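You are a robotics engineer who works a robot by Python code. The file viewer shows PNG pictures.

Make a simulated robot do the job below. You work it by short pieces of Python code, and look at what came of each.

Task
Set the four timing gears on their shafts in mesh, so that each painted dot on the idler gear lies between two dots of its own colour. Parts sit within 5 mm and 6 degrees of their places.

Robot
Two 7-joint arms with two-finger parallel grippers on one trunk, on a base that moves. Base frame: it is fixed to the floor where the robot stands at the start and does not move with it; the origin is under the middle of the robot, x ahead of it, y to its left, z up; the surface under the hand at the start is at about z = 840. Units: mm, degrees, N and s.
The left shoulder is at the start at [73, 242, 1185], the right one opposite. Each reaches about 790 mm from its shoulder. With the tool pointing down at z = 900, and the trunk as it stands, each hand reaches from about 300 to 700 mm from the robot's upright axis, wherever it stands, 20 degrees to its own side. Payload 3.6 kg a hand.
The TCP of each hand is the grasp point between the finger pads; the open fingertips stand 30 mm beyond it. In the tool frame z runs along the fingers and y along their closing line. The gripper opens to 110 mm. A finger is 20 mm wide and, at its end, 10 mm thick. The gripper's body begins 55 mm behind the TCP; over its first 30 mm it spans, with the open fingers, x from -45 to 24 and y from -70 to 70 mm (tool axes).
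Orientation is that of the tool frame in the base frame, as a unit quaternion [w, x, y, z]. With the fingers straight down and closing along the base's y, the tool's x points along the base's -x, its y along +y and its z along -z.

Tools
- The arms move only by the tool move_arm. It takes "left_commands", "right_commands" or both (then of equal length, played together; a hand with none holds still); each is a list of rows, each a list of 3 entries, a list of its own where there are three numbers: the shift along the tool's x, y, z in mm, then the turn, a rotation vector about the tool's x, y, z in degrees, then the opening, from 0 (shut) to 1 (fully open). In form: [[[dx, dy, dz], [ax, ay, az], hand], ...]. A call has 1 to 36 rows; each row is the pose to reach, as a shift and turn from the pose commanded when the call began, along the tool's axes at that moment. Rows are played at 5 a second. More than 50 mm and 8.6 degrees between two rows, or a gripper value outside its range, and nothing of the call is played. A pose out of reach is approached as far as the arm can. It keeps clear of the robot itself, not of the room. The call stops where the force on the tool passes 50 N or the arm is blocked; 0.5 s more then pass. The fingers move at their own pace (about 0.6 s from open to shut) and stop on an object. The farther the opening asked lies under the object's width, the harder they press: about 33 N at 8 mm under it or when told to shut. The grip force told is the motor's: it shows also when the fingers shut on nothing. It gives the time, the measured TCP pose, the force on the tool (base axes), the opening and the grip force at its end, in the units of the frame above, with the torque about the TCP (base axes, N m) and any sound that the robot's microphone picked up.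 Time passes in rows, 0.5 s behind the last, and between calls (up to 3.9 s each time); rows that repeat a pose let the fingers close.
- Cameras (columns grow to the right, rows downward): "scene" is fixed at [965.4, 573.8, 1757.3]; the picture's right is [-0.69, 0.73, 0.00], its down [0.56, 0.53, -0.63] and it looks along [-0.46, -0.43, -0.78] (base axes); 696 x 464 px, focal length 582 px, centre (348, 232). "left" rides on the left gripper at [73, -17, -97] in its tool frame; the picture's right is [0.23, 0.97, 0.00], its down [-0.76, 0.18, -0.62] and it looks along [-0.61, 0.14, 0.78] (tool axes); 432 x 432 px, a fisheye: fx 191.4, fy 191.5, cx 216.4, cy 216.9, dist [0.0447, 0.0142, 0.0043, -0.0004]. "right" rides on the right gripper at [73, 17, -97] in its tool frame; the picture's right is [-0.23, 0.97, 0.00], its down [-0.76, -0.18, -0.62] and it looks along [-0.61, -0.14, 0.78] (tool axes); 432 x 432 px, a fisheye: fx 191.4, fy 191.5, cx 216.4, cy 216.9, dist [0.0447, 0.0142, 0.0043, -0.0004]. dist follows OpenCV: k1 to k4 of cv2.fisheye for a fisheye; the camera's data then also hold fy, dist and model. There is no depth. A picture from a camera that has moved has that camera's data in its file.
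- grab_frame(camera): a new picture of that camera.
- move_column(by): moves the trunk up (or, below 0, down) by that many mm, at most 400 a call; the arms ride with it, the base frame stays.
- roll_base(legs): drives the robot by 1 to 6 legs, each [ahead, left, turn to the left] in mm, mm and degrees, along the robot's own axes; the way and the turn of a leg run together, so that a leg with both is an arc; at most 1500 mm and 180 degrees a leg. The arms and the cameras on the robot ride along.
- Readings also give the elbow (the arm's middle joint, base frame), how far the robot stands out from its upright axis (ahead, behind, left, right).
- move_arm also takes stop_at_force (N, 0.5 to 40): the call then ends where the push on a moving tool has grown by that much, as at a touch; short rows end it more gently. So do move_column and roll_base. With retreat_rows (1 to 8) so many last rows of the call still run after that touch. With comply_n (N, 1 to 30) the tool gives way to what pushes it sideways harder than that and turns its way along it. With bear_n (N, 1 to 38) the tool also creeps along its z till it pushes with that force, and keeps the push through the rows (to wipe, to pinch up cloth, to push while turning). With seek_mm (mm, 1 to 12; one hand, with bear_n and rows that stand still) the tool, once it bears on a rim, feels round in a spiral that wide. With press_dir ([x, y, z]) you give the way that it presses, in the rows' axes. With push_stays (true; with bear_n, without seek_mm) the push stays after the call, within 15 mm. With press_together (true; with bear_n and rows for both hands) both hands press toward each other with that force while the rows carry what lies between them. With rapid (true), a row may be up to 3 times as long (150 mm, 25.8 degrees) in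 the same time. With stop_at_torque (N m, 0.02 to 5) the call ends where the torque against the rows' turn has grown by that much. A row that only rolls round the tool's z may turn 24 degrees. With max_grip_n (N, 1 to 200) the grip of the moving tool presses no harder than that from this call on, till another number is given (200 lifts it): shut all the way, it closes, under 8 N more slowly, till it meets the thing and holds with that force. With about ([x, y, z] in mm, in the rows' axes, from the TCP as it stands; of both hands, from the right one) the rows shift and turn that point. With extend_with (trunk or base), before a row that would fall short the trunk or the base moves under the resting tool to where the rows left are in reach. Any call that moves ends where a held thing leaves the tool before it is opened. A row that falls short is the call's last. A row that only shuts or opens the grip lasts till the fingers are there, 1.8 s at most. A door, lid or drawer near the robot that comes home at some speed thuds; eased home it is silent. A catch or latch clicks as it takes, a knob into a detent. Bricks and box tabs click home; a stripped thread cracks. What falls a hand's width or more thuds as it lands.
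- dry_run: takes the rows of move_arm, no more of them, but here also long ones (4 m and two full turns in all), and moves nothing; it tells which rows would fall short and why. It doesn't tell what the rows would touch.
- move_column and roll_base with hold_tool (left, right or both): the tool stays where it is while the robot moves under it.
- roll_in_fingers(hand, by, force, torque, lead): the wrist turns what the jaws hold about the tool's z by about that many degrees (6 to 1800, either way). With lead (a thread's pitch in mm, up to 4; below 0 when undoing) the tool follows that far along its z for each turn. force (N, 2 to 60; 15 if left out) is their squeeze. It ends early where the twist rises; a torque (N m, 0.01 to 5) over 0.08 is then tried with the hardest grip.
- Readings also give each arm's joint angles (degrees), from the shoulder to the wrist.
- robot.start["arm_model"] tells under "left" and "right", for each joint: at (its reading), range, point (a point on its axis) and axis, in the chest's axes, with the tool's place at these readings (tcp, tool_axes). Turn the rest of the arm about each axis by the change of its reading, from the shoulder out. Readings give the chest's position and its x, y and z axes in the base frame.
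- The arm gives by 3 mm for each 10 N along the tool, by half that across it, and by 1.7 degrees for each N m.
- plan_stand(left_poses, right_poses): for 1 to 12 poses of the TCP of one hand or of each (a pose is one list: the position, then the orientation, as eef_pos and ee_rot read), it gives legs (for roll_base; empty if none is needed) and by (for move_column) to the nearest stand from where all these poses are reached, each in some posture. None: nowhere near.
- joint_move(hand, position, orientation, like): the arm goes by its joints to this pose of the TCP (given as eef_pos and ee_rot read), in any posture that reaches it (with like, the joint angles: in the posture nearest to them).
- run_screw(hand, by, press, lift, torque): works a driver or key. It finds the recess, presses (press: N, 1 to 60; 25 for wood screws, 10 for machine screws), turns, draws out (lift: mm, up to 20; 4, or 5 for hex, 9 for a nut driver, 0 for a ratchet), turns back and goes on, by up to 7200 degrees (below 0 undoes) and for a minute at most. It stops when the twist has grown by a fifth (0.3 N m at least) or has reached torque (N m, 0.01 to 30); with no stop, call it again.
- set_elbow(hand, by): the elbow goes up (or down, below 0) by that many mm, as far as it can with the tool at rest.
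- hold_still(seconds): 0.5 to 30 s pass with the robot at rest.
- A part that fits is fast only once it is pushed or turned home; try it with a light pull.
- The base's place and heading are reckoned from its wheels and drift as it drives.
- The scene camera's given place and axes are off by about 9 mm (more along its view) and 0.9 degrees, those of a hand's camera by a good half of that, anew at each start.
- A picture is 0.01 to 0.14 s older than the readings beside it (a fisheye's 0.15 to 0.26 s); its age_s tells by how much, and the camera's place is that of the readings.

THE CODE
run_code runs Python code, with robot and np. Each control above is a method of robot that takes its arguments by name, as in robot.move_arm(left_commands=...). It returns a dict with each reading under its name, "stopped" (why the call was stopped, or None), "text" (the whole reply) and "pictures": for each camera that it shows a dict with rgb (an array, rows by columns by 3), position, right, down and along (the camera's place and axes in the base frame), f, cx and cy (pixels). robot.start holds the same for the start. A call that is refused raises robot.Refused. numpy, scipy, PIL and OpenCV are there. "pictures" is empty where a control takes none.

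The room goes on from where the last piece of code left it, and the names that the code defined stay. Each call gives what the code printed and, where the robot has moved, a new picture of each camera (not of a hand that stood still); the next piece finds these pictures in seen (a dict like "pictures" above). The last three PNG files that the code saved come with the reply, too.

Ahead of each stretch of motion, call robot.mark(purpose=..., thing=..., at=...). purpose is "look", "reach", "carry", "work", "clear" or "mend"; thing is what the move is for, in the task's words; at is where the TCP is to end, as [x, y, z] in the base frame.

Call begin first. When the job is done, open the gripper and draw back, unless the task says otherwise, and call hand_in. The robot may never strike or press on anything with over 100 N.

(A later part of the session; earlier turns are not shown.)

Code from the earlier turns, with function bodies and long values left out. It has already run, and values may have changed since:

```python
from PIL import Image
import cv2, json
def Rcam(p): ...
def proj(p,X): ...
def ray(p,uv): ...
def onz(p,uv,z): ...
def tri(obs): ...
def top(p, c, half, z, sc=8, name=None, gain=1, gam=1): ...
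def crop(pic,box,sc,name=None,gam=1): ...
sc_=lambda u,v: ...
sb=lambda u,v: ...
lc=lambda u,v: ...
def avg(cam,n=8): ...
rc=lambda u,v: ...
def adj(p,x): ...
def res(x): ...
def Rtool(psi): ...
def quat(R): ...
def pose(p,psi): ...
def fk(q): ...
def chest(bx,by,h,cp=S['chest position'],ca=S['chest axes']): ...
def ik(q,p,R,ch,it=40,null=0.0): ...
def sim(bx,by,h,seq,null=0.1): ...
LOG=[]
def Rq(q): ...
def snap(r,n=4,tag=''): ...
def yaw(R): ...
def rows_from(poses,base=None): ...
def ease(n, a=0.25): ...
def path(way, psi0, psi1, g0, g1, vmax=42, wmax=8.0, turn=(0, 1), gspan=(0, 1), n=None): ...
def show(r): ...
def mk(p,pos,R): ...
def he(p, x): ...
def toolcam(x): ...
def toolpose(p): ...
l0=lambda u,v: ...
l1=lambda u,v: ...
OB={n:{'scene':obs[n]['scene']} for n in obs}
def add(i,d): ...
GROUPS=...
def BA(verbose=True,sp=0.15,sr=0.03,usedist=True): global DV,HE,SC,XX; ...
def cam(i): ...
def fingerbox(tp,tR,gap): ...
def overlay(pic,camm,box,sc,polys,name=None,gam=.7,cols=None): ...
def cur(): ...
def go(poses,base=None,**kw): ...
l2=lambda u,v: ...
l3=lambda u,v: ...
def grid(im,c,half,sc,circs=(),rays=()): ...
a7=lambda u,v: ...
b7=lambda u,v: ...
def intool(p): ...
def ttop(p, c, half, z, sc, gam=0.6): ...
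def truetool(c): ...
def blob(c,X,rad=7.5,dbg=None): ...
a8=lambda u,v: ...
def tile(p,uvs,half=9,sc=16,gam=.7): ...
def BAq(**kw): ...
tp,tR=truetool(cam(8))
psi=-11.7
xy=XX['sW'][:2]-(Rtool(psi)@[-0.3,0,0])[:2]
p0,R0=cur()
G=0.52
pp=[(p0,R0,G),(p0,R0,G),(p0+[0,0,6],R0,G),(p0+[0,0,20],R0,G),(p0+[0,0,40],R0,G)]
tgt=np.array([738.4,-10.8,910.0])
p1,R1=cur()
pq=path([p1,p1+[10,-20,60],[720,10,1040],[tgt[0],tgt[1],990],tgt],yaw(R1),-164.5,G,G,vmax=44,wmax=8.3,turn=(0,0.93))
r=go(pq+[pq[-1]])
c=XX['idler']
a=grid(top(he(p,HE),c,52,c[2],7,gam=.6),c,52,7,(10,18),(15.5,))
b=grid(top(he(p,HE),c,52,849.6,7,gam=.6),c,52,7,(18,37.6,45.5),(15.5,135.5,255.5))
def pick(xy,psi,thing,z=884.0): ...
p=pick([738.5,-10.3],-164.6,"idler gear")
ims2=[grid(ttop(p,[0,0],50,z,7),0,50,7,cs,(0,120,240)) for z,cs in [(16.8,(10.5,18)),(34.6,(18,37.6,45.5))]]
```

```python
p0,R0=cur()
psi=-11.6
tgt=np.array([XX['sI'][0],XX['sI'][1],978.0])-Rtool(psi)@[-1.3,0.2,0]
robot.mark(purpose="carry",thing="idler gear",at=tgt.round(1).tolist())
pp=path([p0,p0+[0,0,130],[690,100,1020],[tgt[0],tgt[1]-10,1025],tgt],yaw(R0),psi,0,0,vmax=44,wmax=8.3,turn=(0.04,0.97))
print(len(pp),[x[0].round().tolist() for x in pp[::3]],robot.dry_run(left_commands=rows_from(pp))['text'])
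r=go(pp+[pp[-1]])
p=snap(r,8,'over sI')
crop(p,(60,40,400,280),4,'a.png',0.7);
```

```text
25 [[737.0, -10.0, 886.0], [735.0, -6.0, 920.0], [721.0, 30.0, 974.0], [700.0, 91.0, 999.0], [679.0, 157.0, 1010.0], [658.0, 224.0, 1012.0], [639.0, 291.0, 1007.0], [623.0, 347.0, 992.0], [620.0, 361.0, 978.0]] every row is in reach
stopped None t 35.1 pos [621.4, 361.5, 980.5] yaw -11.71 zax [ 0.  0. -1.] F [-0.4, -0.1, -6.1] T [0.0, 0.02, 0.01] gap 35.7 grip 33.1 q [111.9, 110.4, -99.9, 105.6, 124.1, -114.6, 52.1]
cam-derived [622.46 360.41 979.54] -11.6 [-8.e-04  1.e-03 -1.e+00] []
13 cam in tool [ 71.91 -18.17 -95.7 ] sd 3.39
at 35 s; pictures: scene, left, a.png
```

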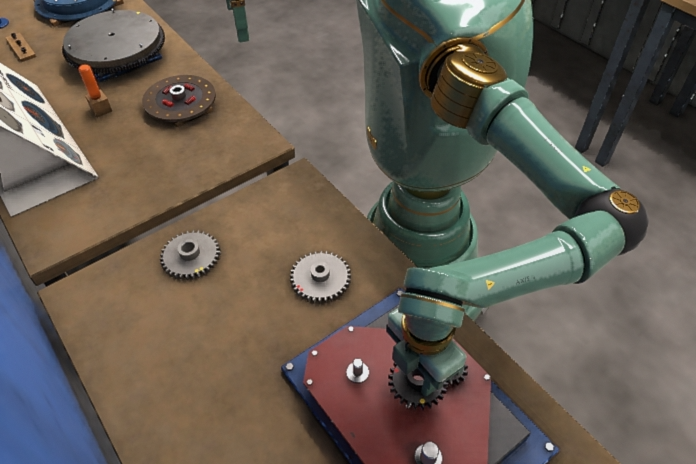

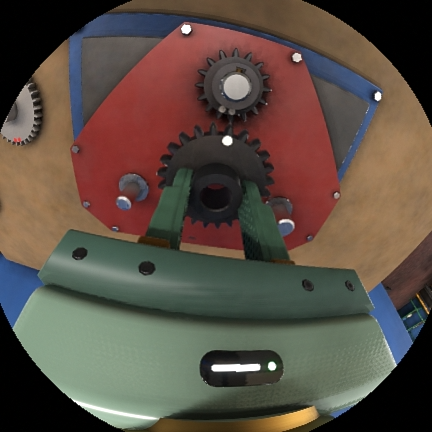

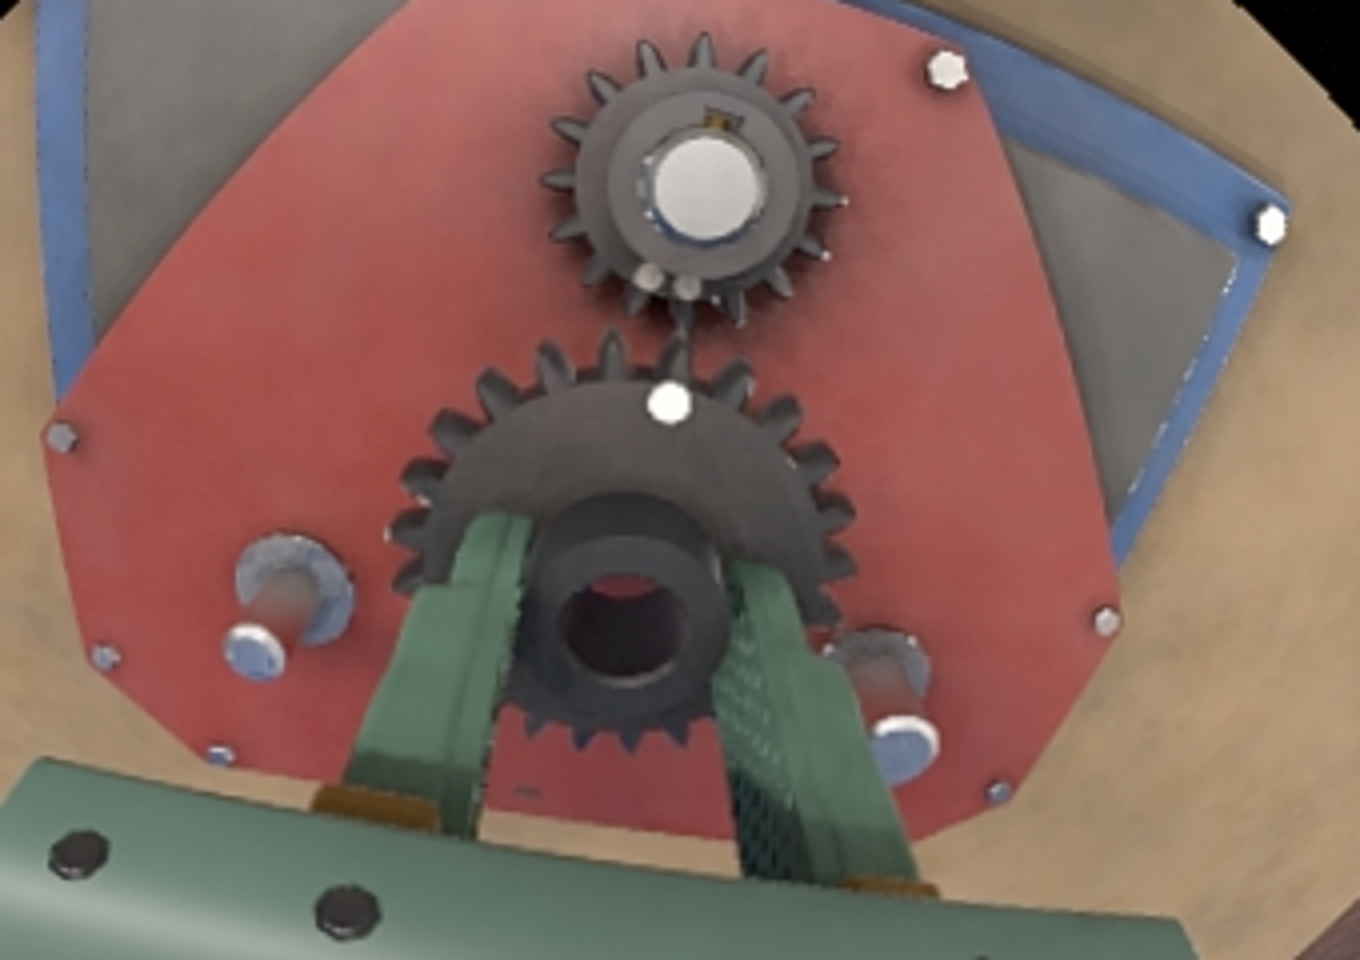

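```python
add(13,dict(b5=a8(947,70),b2=a8(1271,225),b3=a8(62,437),b6=a8(104,657),b7=a8(220,756),b9=a8(1107,621),b10=a8(1000,792),sR=a8(252,656),sW=a8(707,188),b4=(186.3,29.3)))
a10=lambda u,v:(110+u/6,80+v/6)
add(10,dict(b4=a10(378,171),b5=a10(983,297),sW=a10(634,555),sI=a10(551,917),b9=a10(1212,938)))
add(9,dict(b4=a10(318,212),b5=a10(1068,371),sW=a10(637,709),b9=a10(1277,1066)))
b11=lambda u,v:tuple(proj(he(LOG[11],HE),np.array([XX['idler'][0]-(v-364)/7,XX['idler'][1]-(u-1092)/7,849.6])))
add(11,dict(iw=b11(1024,131),iy=b11(1323,425),idler=b11(1118,423)))
Image.fromarray(tile(LOG[13],[OB[n][13] for n in OB if 13 in OB[n]],half=15,sc=10)).save('a.png')
L=BAq(sp=0.6,sr=0.12); print('\n'.join([l for l in L if l.startswith(('cost','s','8 ','7 ','9 ','10 ','11 ','13 ','{','[')) and not l.startswith('scene')]))
tp,tR=truetool(cam(13)); print(tp,yaw(tR),tR[:,2])
ims2=[grid(ttop(LOG[13],[-1.3,0.2],50,z,7),0,50,7,cs,(0,180)) for z,cs in [(16.0,(10.2,18)),(33.8,(18,37.6,45.5))]]
Image.fromarray(np.hstack(ims2)).save('b.png')
c=XX['sW']; Image.fromarray(grid(top(cam(13),c,40,906,10,gam=.7),0,40,10,(23.6,31.5),(-11.6,))).save('c.png')
```

```text
cost 46.3 HE [ 0.25  2.17  6.94 -0.05  0.06  0.53] +- [0.26 0.54 0.73 0.11 0.08 0.07] scene [  7.92 -23.58   5.2   -0.63  -0.03  -0.91] fing [-0.78  2.34 -0.05] cam [ 67.5 -15.5 -92.5]
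small [535.3, -161.5, 867.5] [0.5 0.6 1.1]
sR [654.7, 268.8, 924.7] [0.5 0.5 1. ]
sI [621.9, 361.1, 925.2] [0.6 0.4 1. ]
sY [685.3, 435.5, 924.6] [0.7 0.5 1. ]
sW [553.2, 374.5, 925.3] [0.5 0.4 1. ]
small2 [539.4, -86.9, 867.3] [0.5 0.5 1. ]
[np.float64(97.97), np.float64(97.77), np.float64(69.96)]
7 {'red': [-0.0, 0.1], 'idler': [-0.0, -0.0], 'sY': [0.1, 0.1], 'sW': [-0.6, 0.0], 'b1': [-0.2, 0.0], 'b2': [-0.1, 0.1], 'b3': [0.1, -0.1], 'b4': [0.2, -0.2], 'b5': [-0.1, -0.0], 'b6': [0.3, 0.3], 'iy': [0.2, -0.1], 'ir': [-0.2, 0.0], 'yy': [-0.1, -0.3], 'rr': [0.0, 0.1], 'b9': [0.3, -0.2], 'b10': [-0.0, 0.2]}
8 {'sI': [-0.0, -0.0], 'b1': [0.2, -0.0], 'b2': [-0.1, -0.1], 'b3': [0.1, 0.1], 'b4': [-0.2, 0.1], 'b5': [0.1, -0.2], 'b9': [-0.1, 0.3]}
9 {'sW': [0.2, -0.2], 'b4': [-0.2, 0.1], 'b5': [-0.0, 0.0], 'b9': [-0.2, 0.0]}
10 {'sI': [0.0, -0.3], 'sW': [0.1, 0.0], 'b4': [-0.0, 0.1], 'b5': [-0.0, 0.2], 'b9': [-0.1, -0.1]}
11 {'idler': [-0.1, 0.0], 'iy': [0.2, 0.1], 'iw': [0.0, -0.1]}
13 {'sR': [0.1, -0.1], 'sW': [0.0, 0.0], 'b2': [-0.0, -0.0], 'b3': [-0.2, 0.1], 'b4': [0.2, 0.0], 'b5': [-0.0, -0.1], 'b6': [-0.2, -0.1], 'b7': [-0.1, 0.1], 'b9': [0.1, 0.1], 'b10': [0.1, -0.1]}
{0: [0.07, -0.19, 0.89, 0.05, -0.06, -0.0], 1: [0.01, 0.28, -0.09, 0.01, -0.01, -0.02], 3: [0.05, 0.51, -0.48, 0.03, 0.09, 0.03], 4: [0.08, 0.15, 0.2, 0.03, -0.02, -0.01], 7: [-0.3, -0.83, 0.06, -0.01, 0.03, 0.01], 8: [0.25, -0.04, -0.08, 0.06, -0.07, 0.03], 9: [-0.38, -0.26, -0.51, -0.08, 0.05, -0.02], 10: [0.73, 0.2, -0.83, -0.0, 0.0, -0.02], 11: [0.29, -0.35, 0.29, -0.06, -0.02, 0.03], 13: [-1.01, 0.43, 0.52, 0.02, 0.04, -0.07]}
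[621.3765813 360.7747466 980.0061703] -11.671244162555464 [-0.00159739  0.00131618 -0.99999786]
at 35 s; pictures: a.png, b.png, c.png
```

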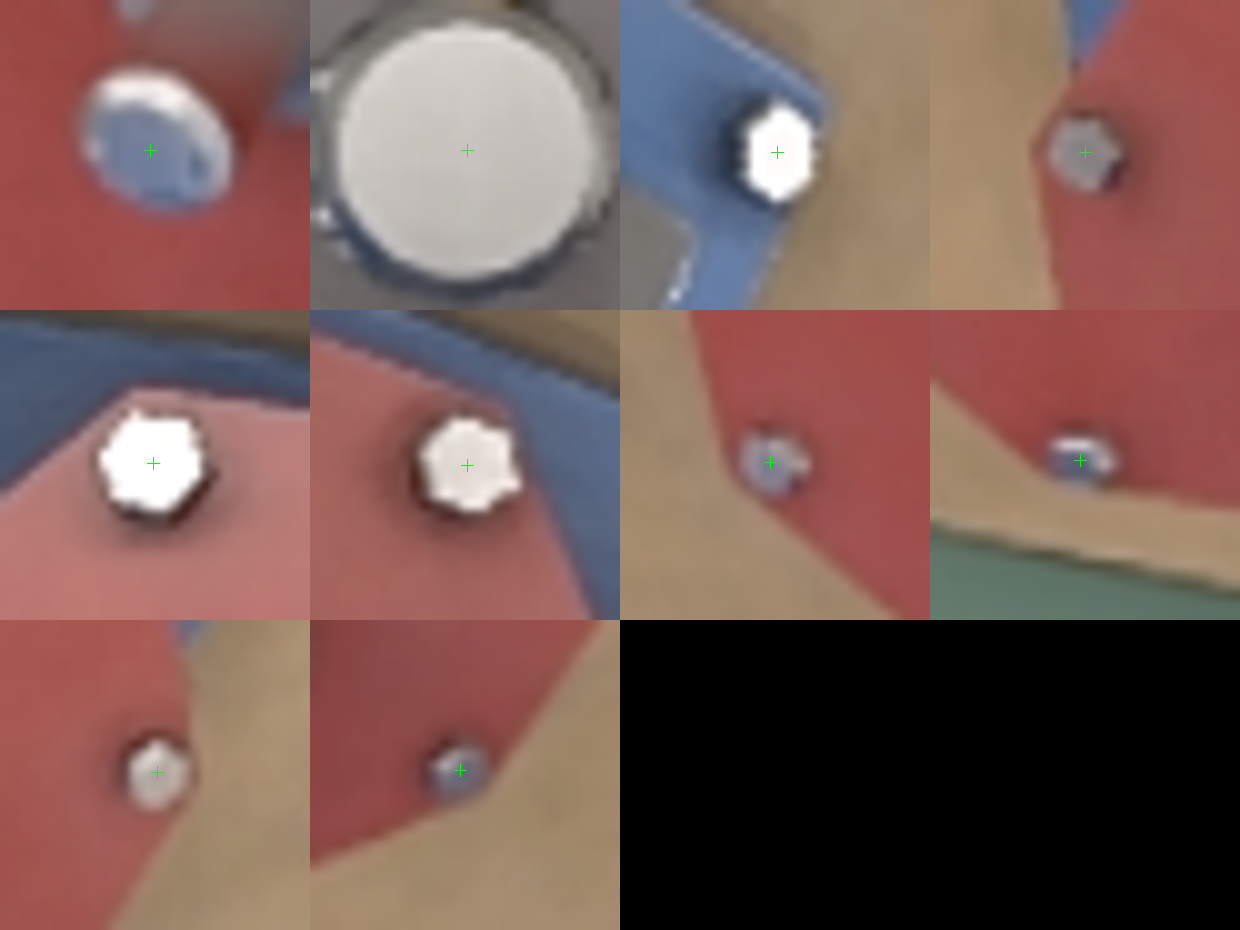

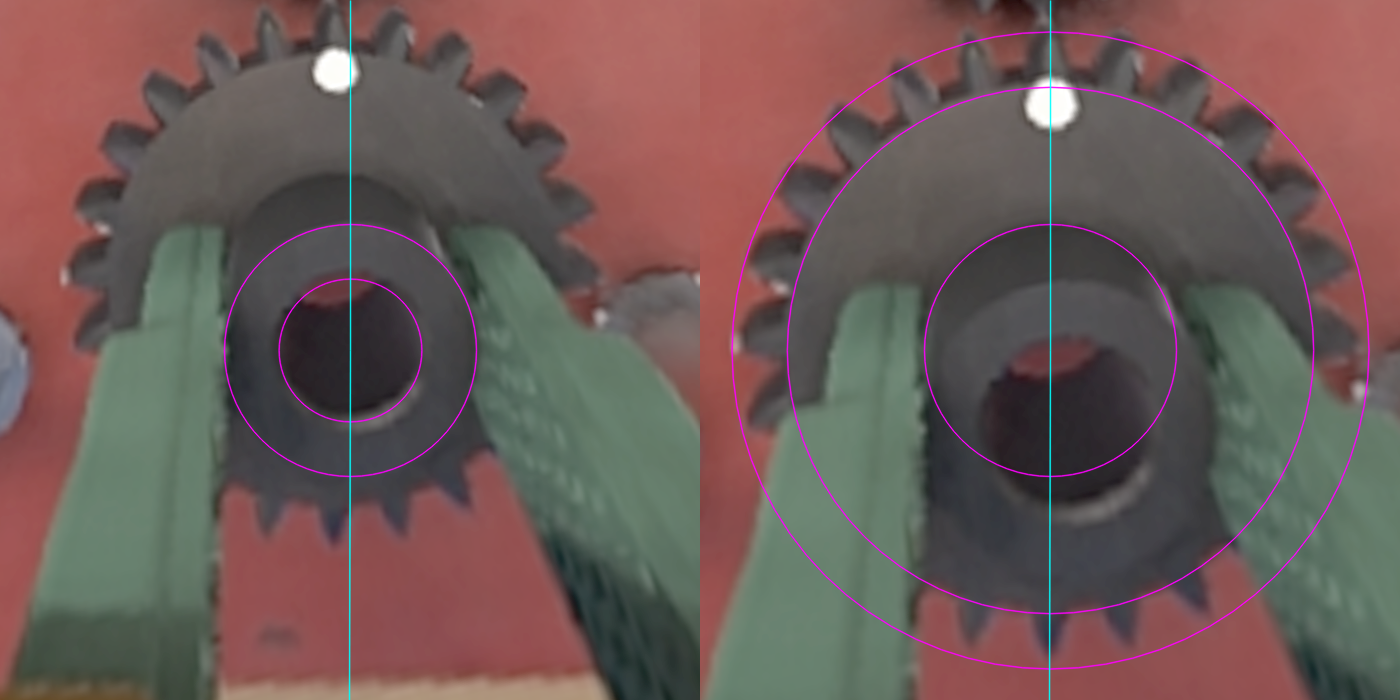

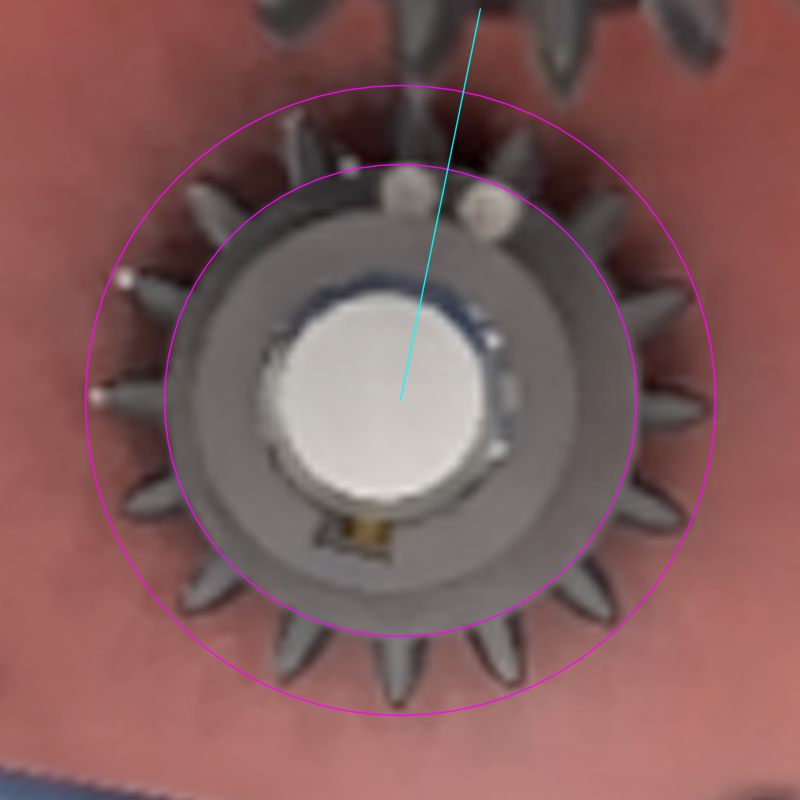

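```python
def seat(tp,tR,shaft,off,psi,thing,zend=935,F=12):
    xy=shaft[:2]-(Rtool(psi)@[off[0],off[1],0])[:2]
    robot.mark(purpose="carry",thing=thing,at=[round(xy[0],1),round(xy[1],1),zend+4])
    zs=list(np.arange(tp[2]-4,zend,-5.0))+[zend]
    pp=[(np.r_[xy,z],Rtool(psi),0) for z in zs]
    r=go(pp,base=(tp,tR),stop_at_force=F)
    return snap(r,8,thing+' down')
p=seat(tp,tR,XX['sI'],(-1.1,0.3),-10.8,"idler gear")
crop(p,(110,30,330,260),6,'a.png',0.7);
```

```text
stopped stopped in row 10 (left hand): the force on the tool changed by as much as was asked; the commanded pose now lies on the row's line, as far along as the tool got t 37.7 pos [622.7, 361.8, 938.7] yaw -10.9 zax [-0.0018  0.0022 -1.    ] F [0.2, 0.1, -5.6] T [-0.02, 0.01, -0.01] gap 35.7 grip 33.0 q [110.9, 110.2, -106.7, 104.7, 117.2, -103.9, 47.5]
cam-derived [620.77 361.25 939.75] -10.82 [ 6.0e-04  1.2e-03 -1.0e+00] ["stopped in row 10 (left hand): the force on the tool changed by as much as was asked; the commanded pose now lies on the row's line, as far along as the tool got"]
14 cam in tool [ 75.32 -18.05 -97.47] sd 4.39
at 38 s; pictures: scene, left, a.png
```

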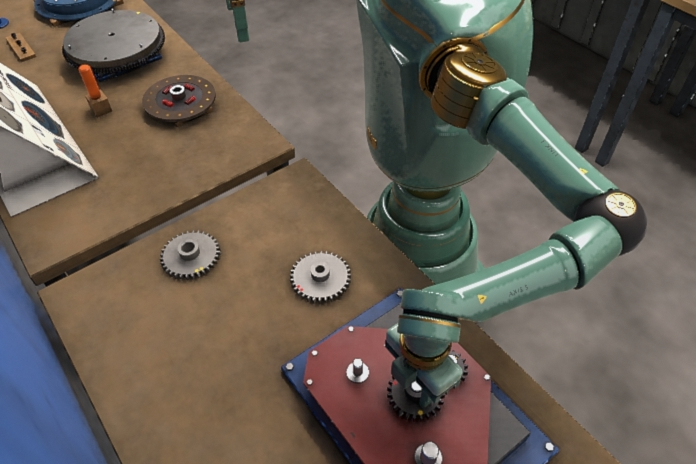

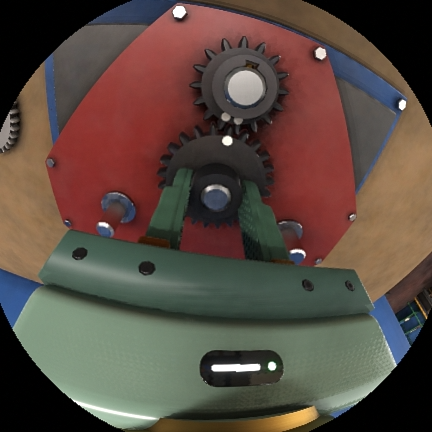

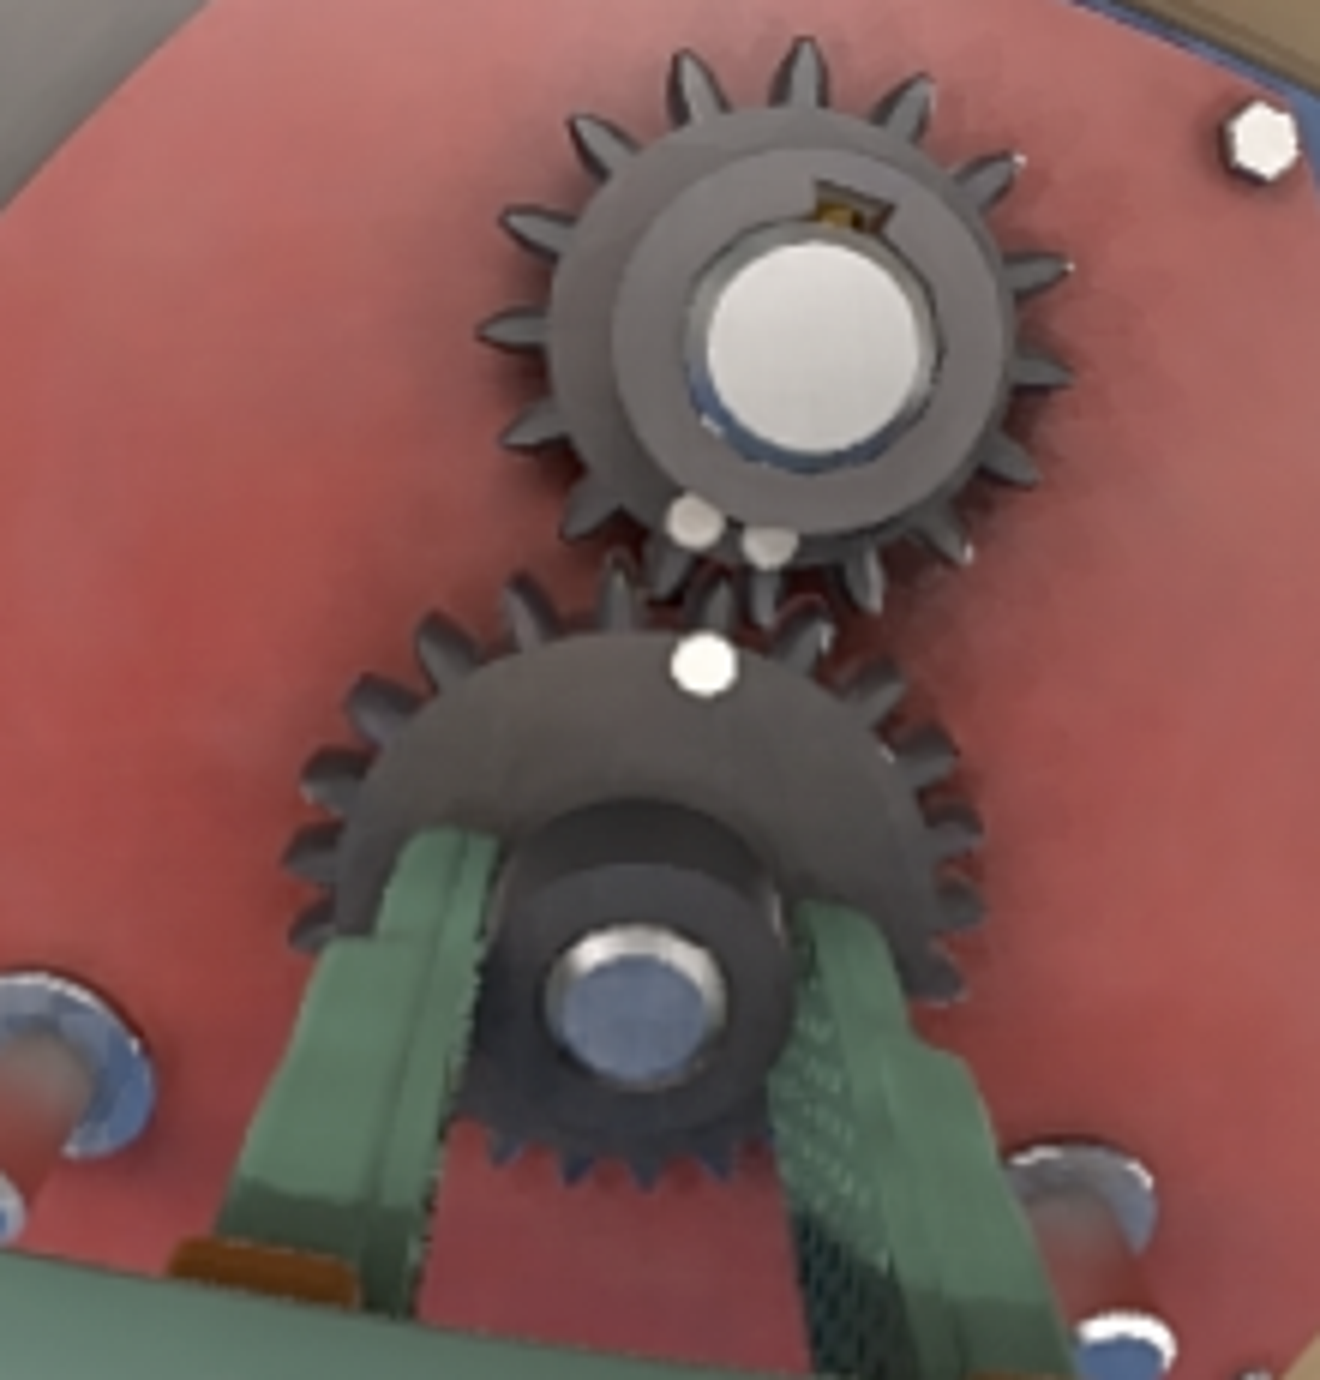

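```python
def release(thing):
    p0,R0=cur()
    robot.mark(purpose="clear",thing=thing,at=(p0+[0,0,40]).round(1).tolist())
    pp=[(p0,R0,G),(p0,R0,G),(p0+[0,0,6],R0,G),(p0+[0,0,20],R0,G),(p0+[0,0,40],R0,G)]
    r=go(pp); return snap(r,8,'released '+thing)
p=release("idler gear")
crop(p,(60,20,400,280),4,'a.png',0.7)
p1,R1=cur()
tgt=np.array([XX['red'][0],XX['red'][1],910.0])
robot.mark(purpose="reach",thing="timing gear with red dots",at=tgt.round(1).tolist())
pq=path([p1,p1+[-10,-30,40],[545,90,1020],[tgt[0],tgt[1],980],tgt],yaw(R1),-155,G,G,vmax=44,wmax=8.3,turn=(0,0.96))
print(len(pq),robot.dry_run(left_commands=rows_from(pq))['text'])
r=go(pq+[pq[-1]])
p=snap(r,8,'above red')
c=XX['red']
a=grid(top(he(p,HE),c,64,c[2],6,gam=1),c,64,6,(8.2,18),(-7.5,)); b=grid(top(he(p,HE),c,64,849.5,6,gam=1),c,64,6,(18,51.6,59.5),(-7.5,))
Image.fromarray(np.hstack([a,b])).save('b.png')
```

```text
stopped None t 39.7 pos [619.6, 362.6, 978.0] yaw -10.9 zax [-0.0018  0.0022 -1.    ] F [-0.2, 0.7, -0.5] T [0.04, -0.01, 0.01] gap 57.7 grip 0.1 q [108.2, 110.2, -97.8, 105.4, 123.8, -112.2, 51.7]
cam-derived [621.75 361.41 980.59] -10.7 [-0.0016  0.0012 -1.    ] []
15 cam in tool [ 70.95 -18.02 -99.18] sd 2.85
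23 every row is in reach
stopped None t 44.6 pos [534.3, 67.7, 905.8] yaw -154.71 zax [-4.e-04  2.e-03 -1.e+00] F [-1.2, -0.8, 0.3] T [0.01, 0.0, -0.01] gap 57.7 grip 0.0 q [96.1, 72.1, -105.2, 131.9, 105.0, -92.6, -35.4]
cam-derived [534.88  67.51 907.13] -154.7 [ 4.e-04  1.e-03 -1.e+00] []
16 cam in tool [ 73.71 -16.81 -97.94] sd 3.86
at 45 s; pictures: scene, left, a.png, b.png
```

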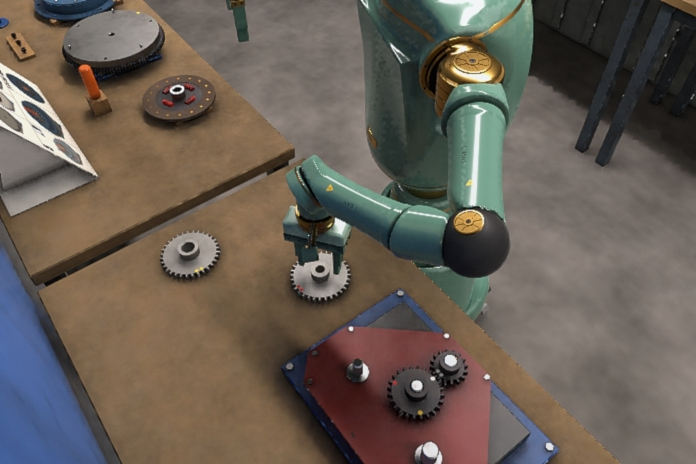

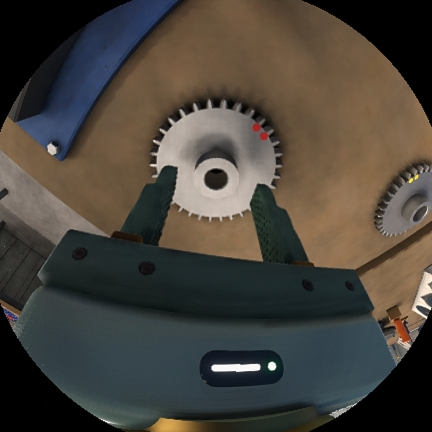

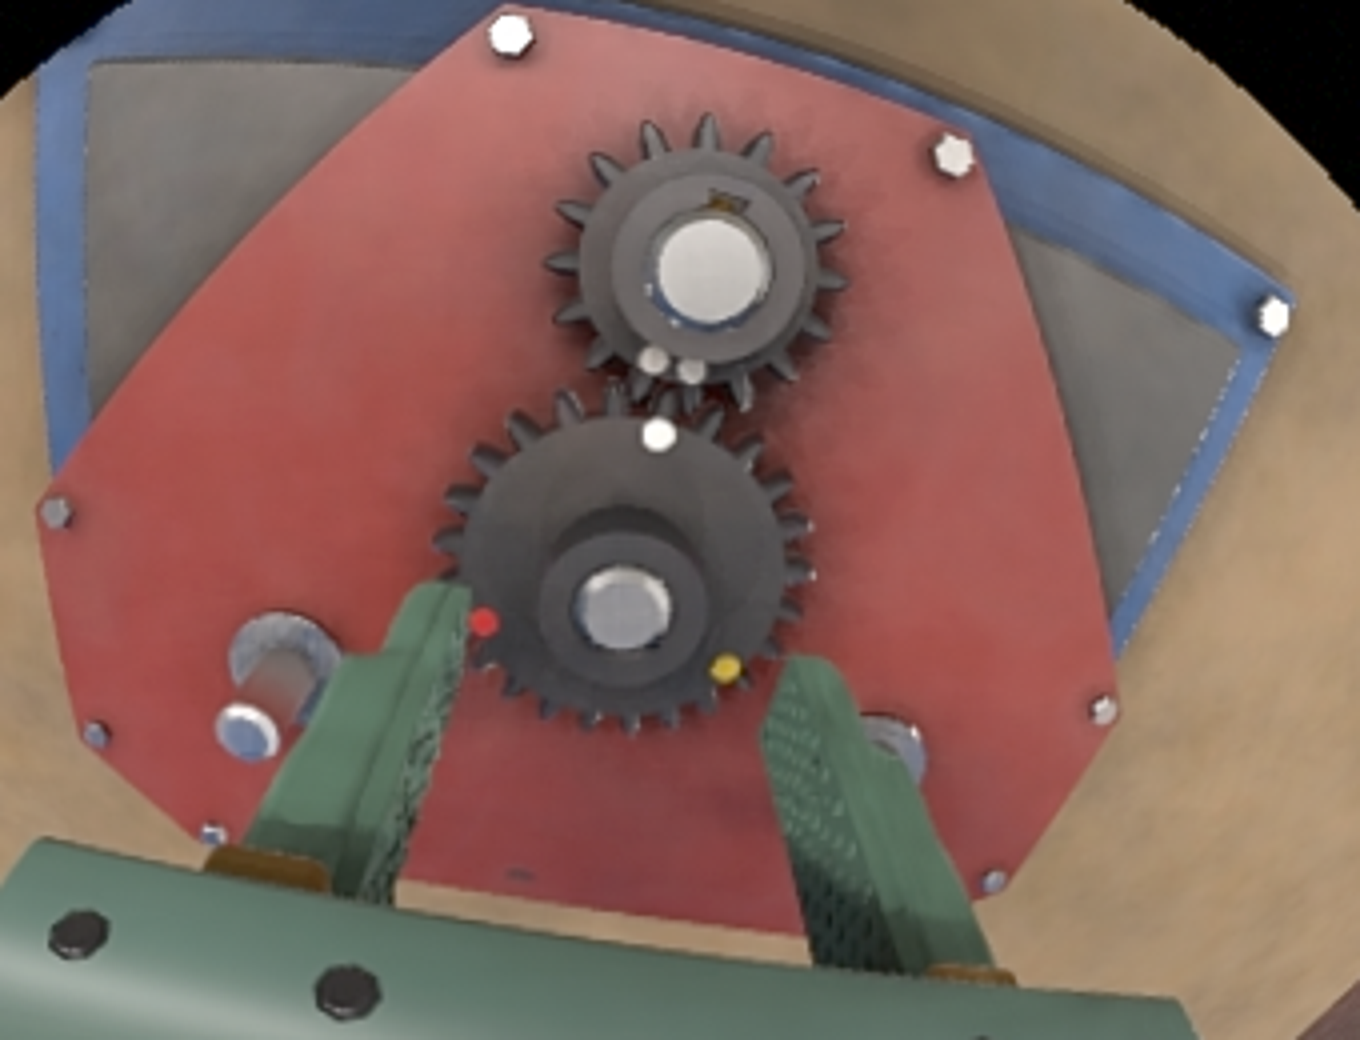

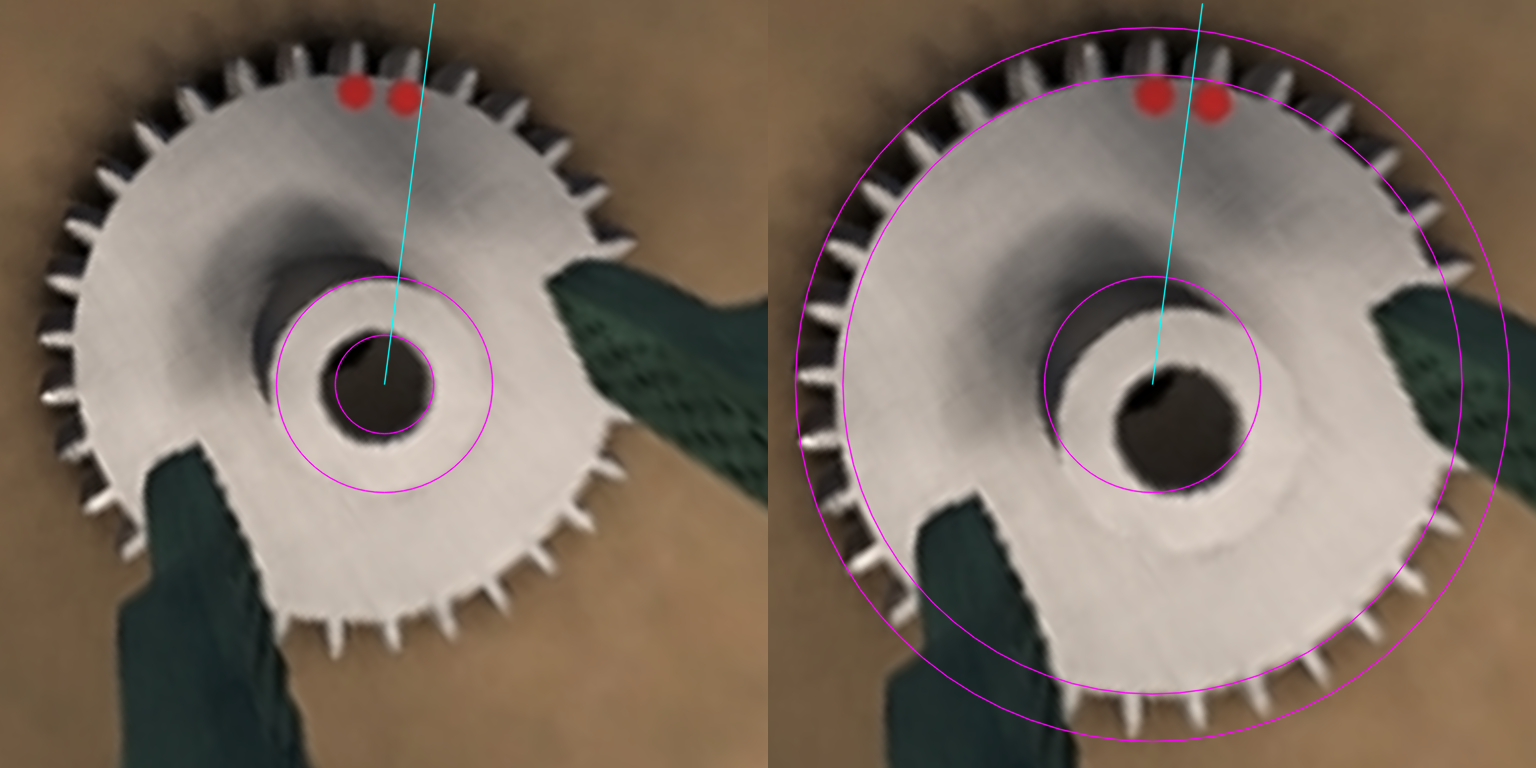

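```python
p=pick(XX['red'][:2]+[-0.3,1.1],-155,"timing gear with red dots")
ims2=[grid(ttop(p,[0,0],62,z,6,gam=1),0,62,6,cs,(-32,)) for z,cs in [(16.8,(9.3,18)),(34.6,(18,51.6,59.5))]]
Image.fromarray(np.hstack(ims2)).save('a.png')
```

```text
stopped None t 45.9 pos [536.5, 65.6, 884.3] yaw -155.4 zax [-4.e-04  2.e-03 -1.e+00] F [0.4, -1.0, 0.1] T [-0.01, 0.02, 0.03] gap 57.7 grip 0.0 q [92.5, 71.0, -106.0, 130.1, 100.3, -89.3, -37.0]
cam-derived [534.48  65.35 885.26] -155.3 [-0.0018  0.0032 -1.    ] []
stopped None t 46.9 pos [535.0, 67.6, 883.3] yaw -155.29 zax [ 0.0028 -0.0035 -1.    ] F [-0.7, 0.1, 0.3] T [-0.02, 0.0, -0.02] gap 35.8 grip 32.7 q [92.3, 71.3, -105.9, 130.4, 99.8, -89.0, -37.0]
cam-derived [535.01  64.15 884.06] -155.13 [ 0.0033 -0.0011 -1.    ] []
17 cam in tool [ 71.68 -13.98 -97.48] sd 4.08
at 47 s; pictures: scene, left, a.png
```

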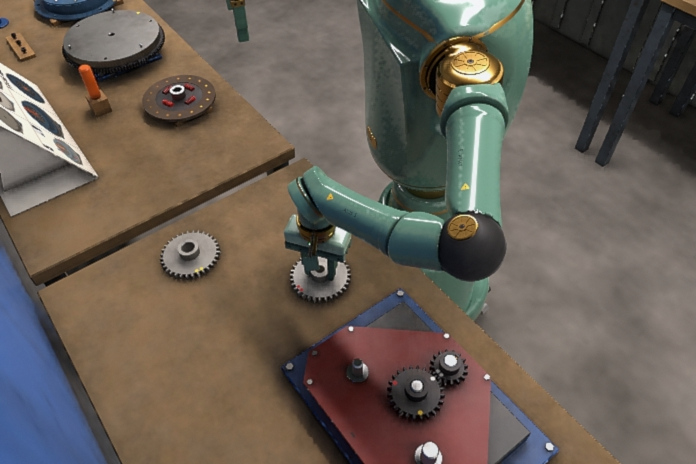

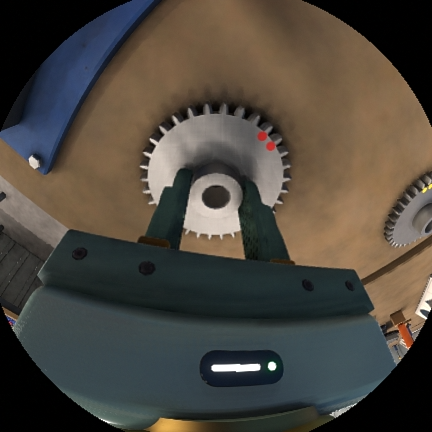

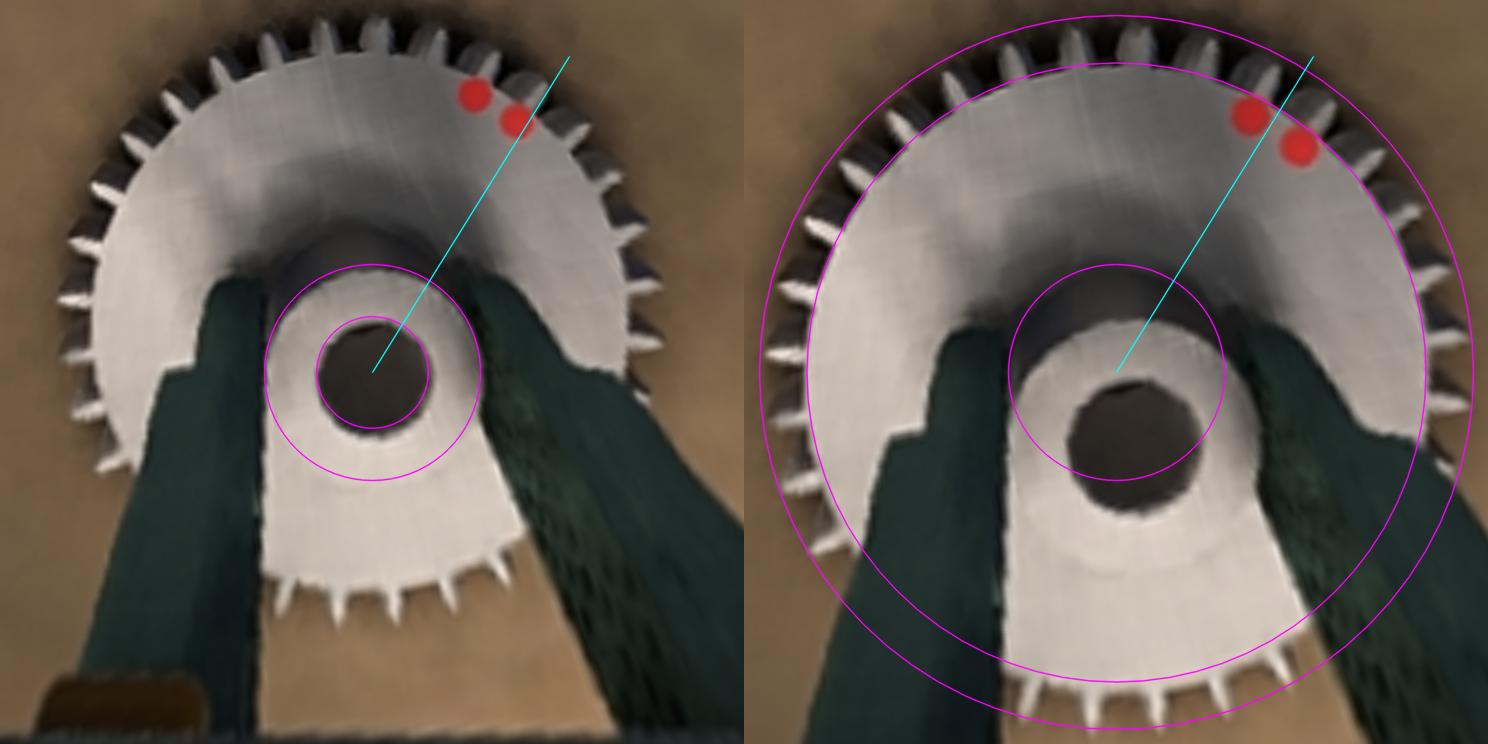

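```python
p0,R0=cur()
psi=-37.8
tgt=np.array([XX['sR'][0],XX['sR'][1],981.0])-Rtool(psi)@[-0.9,0.2,0]
robot.mark(purpose="carry",thing="timing gear with red dots",at=tgt.round(1).tolist())
pp=path([p0,p0+[0,0,120],[570,130,1015],[tgt[0]-5,tgt[1]-10,1020],tgt],yaw(R0),psi,0,0,vmax=44,wmax=8.3,turn=(0.04,0.97))
print(len(pp),[x[0].round().tolist() for x in pp[::2]],robot.dry_run(left_commands=rows_from(pp))['text'])
r=go(pp+[pp[-1]])
p=snap(r,8,'over sR')
crop(p,(60,20,420,280),4,'a.png',0.7);
```

```text
19 [[535.0, 64.0, 887.0], [536.0, 65.0, 909.0], [541.0, 75.0, 947.0], [554.0, 98.0, 979.0], [573.0, 131.0, 998.0], [593.0, 166.0, 1006.0], [614.0, 202.0, 1008.0], [636.0, 238.0, 1003.0], [651.0, 264.0, 990.0], [654.0, 269.0, 981.0]] every row is in reach
stopped None t 51.6 pos [655.6, 270.6, 980.5] yaw -38.07 zax [-7.0e-04 -1.9e-03 -1.0e+00] F [-0.3, -0.3, -8.7] T [-0.01, -0.02, 0.01] gap 35.8 grip 33.4 q [104.7, 97.0, -95.9, 106.7, 124.5, -109.3, 37.4]
cam-derived [656.11 270.96 980.82] -37.89 [ 1.7e-03 -2.0e-04 -1.0e+00] []
18 cam in tool [ 73.14 -17.   -96.82] sd 4.15
at 52 s; pictures: scene, left, a.png
```

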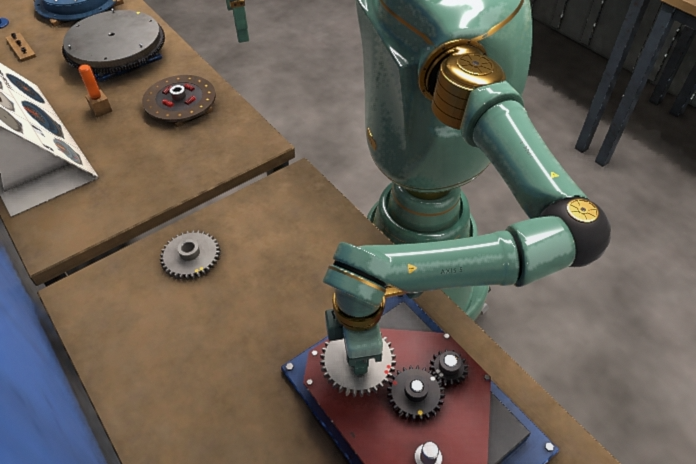

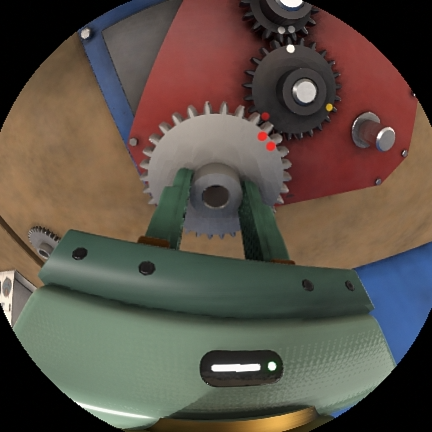

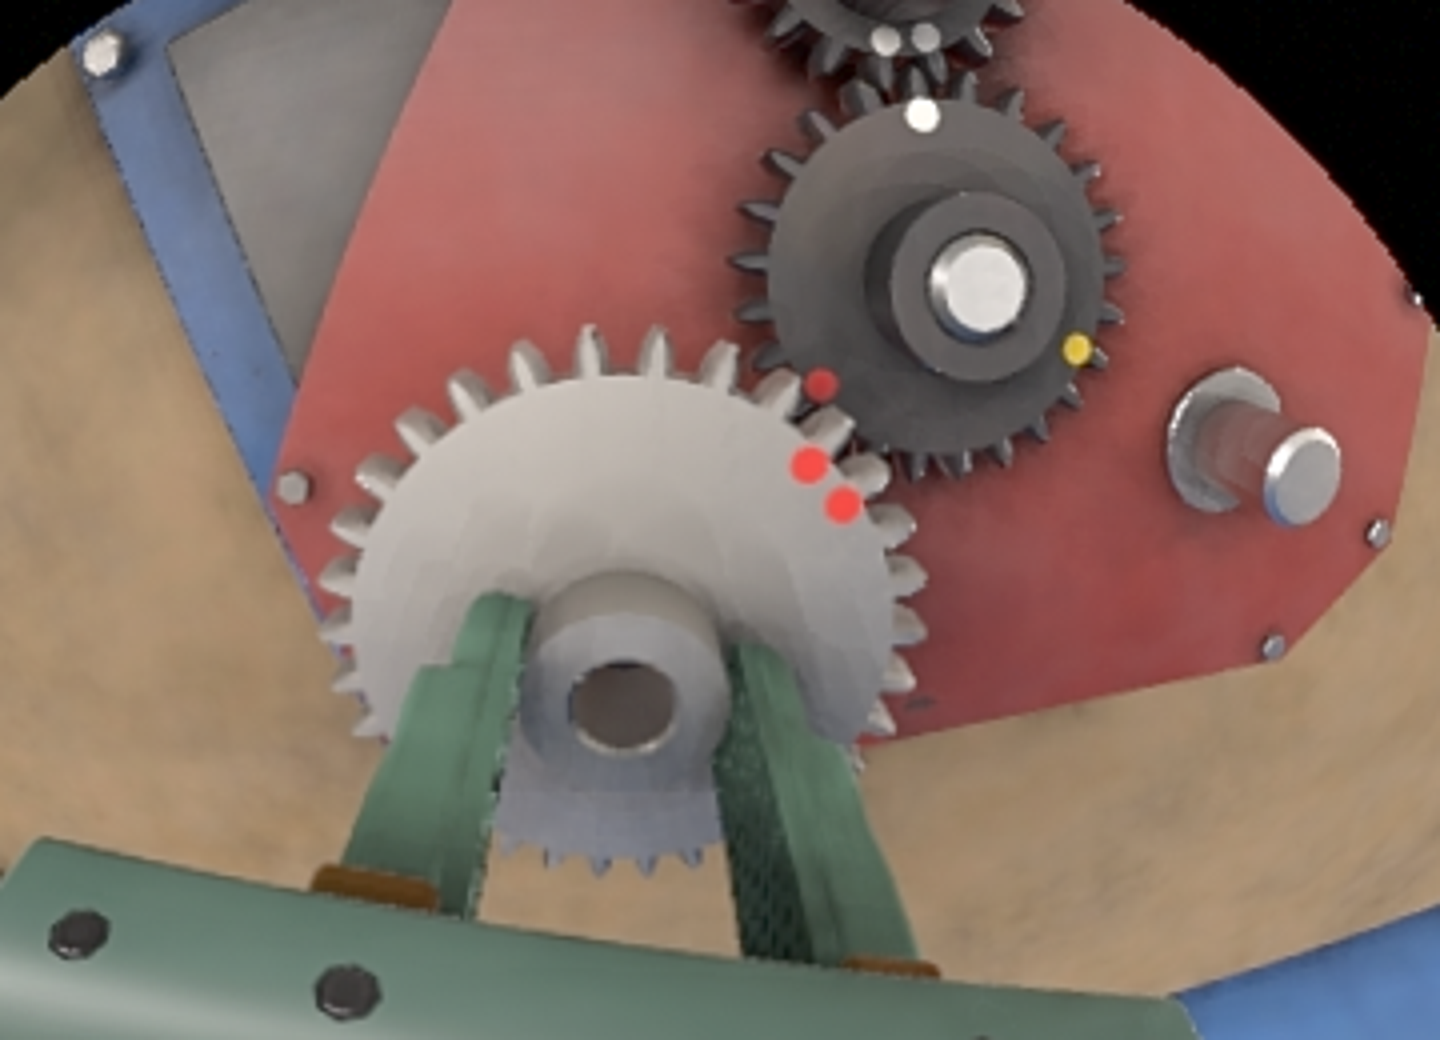

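```python
a15=lambda u,v:(60+u/4,20+v/4)
add(15,dict(b4=a15(511,36),b5=a15(953,156),b2=a15(1273,317),b3=a15(55,513),b6=a15(94,735),b7=a15(212,835),b9=a15(1104,710),b10=a15(994,882),sR=a15(245,736),sW=a15(713,271),sI=a15(624,611),
  jw=a15(659,436),jr=a15(484,622),jy=a15(726,668),k1=a15(653,359),k2=a15(691,371)))
add(18,dict(b1=a15(101,53),b3=a15(292,488),b10=a15(1380,533),b11=a15(1274,647),sY=a15(1305,478),sI=a15(985,284),jw=a15(922,115),jr=a15(821,385),jy=a15(1077,350),k1=a15(885,41),k2=a15(925,38)))
add(0,dict(b11=l0(1236,544))); GROUPS[2].append('b11'); GROUPS.append(['jw','jr','jy','k1','k2'])
Image.fromarray(tile(LOG[18],[OB[n][18] for n in OB if 18 in OB[n]],half=15,sc=10)).save('a.png')
L=BAq(sp=0.8,sr=0.14); print('\n'.join([l for l in L if l.startswith(('cost','s','j','k','15 ','18 ','[')) and not l.startswith('scene')]))
tp,tR=truetool(cam(18)); print(tp,yaw(tR),tR[:,2],DV[18])
ang=lambda a,b:np.degrees(np.arctan2((XX[a]-XX[b])[1],(XX[a]-XX[b])[0]))
for a,b in [('jw','sW'),('jr','sR'),('jy','sY')]: print(a,ang(a,'sI'),ang(b,'sI'))
def dots(im,c,half,sc,col):
    f=im.astype(float)
    m=(f[...,0]-f[...,1]>70)&(f[...,0]>150)&(f[...,1]<110) if col=='r' else (f[...,0]-f[...,2]>80)&(f[...,1]>120)&(f[...,1]-f[...,2]>70)
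    n,lab,st,ce=cv2.connectedComponentsWithStats(m.astype(np.uint8))
    return [(round(c[0]+half-(ce[i][1]+.5)/sc,2),round(c[1]-half+(ce[i][0]+.5)/sc,2),int(st[i][4])) for i in range(1,n) if 15*sc*sc<st[i][4]<60*sc*sc]
print(dots(ttop(LOG[18],[0,0],62,34.6,6,gam=1),[0,0],62,6,'r'))
ims2=[grid(ttop(LOG[18],[-.9,.2],62,z,6,gam=1),0,62,6,cs,(-32.6,)) for z,cs in [(16.8,(9.3,18)),(34.6,(18,51.6,59.5))]]
Image.fromarray(np.hstack(ims2)).save('b.png')
```

```text
cost 52.8 HE [ 0.2   2.18  7.02 -0.04  0.08  0.56] +- [0.26 0.54 0.74 0.11 0.08 0.08] scene [  6.49 -23.69   6.14  -0.62  -0.12  -0.89] fing [-0.78  2.32 -0.05] cam [ 67.4 -15.5 -92.5]
small [535.4, -161.4, 867.7] [0.6 0.7 1.1]
sR [654.6, 268.9, 925.3] [0.5 0.4 1. ]
sI [621.5, 361.3, 925.7] [0.5 0.4 1. ]
sY [685.2, 435.4, 925.1] [0.6 0.5 1. ]
sW [553.2, 374.6, 925.7] [0.5 0.4 1. ]
small2 [539.5, -86.9, 867.5] [0.6 0.6 1.1]
jw [588.6, 368.0, 905.2] [0.5 0.5 1.2]
jr [634.2, 328.4, 905.3] [0.6 0.4 1.2]
jy [645.7, 388.0, 905.2] [0.7 0.5 1.2]
k1 [572.4, 366.0, 905.1] [0.5 0.4 1.2]
k2 [574.2, 374.0, 905.3] [0.5 0.5 1.2]
[np.float64(98.2), np.float64(97.73), np.float64(69.59)]
15 {'sR': [0.1, -0.0], 'sI': [-0.2, 0.3], 'sW': [-0.2, -0.1], 'b2': [-0.1, -0.0], 'b3': [0.1, -0.1], 'b4': [0.2, -0.1], 'b5': [0.0, 0.1], 'b6': [0.2, -0.2], 'b7': [-0.2, 0.2], 'b9': [0.0, 0.1], 'b10': [0.1, -0.3], 'jw': [-0.1, -0.1], 'jr': [0.1, -0.1], 'jy': [0.0, 0.1], 'k1': [0.0, 0.2], 'k2': [0.0, -0.1]}
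18 {'sI': [-0.1, 0.1], 'sY': [0.1, 0.0], 'b1': [0.1, -0.1], 'b3': [0.1, -0.0], 'b10': [-0.0, -0.1], 'jw': [0.1, 0.1], 'jr': [-0.0, 0.1], 'jy': [-0.0, -0.1], 'k1': [-0.1, -0.2], 'k2': [0.0, 0.1], 'b11': [-0.0, -0.1]}
[656.25735507 271.3155787  979.85820206] -37.914938953880956 [ 1.24725279e-03  7.01374697e-04 -9.99998976e-01] [ 0.20098219  0.29940897 -0.90499955  0.0512955   0.02631757 -0.02186839]
jw 168.59315715209317 168.9832454153415
jr -68.98144324783115 -70.2869855622068
jy 47.76813761220029 49.32639642147713
[(np.float64(42.61), np.float64(22.61), 1361), (np.float64(38.65), np.float64(-58.69), 1240), (np.float64(37.45), np.float64(30.67), 1462)]
at 52 s; pictures: a.png, b.png
```

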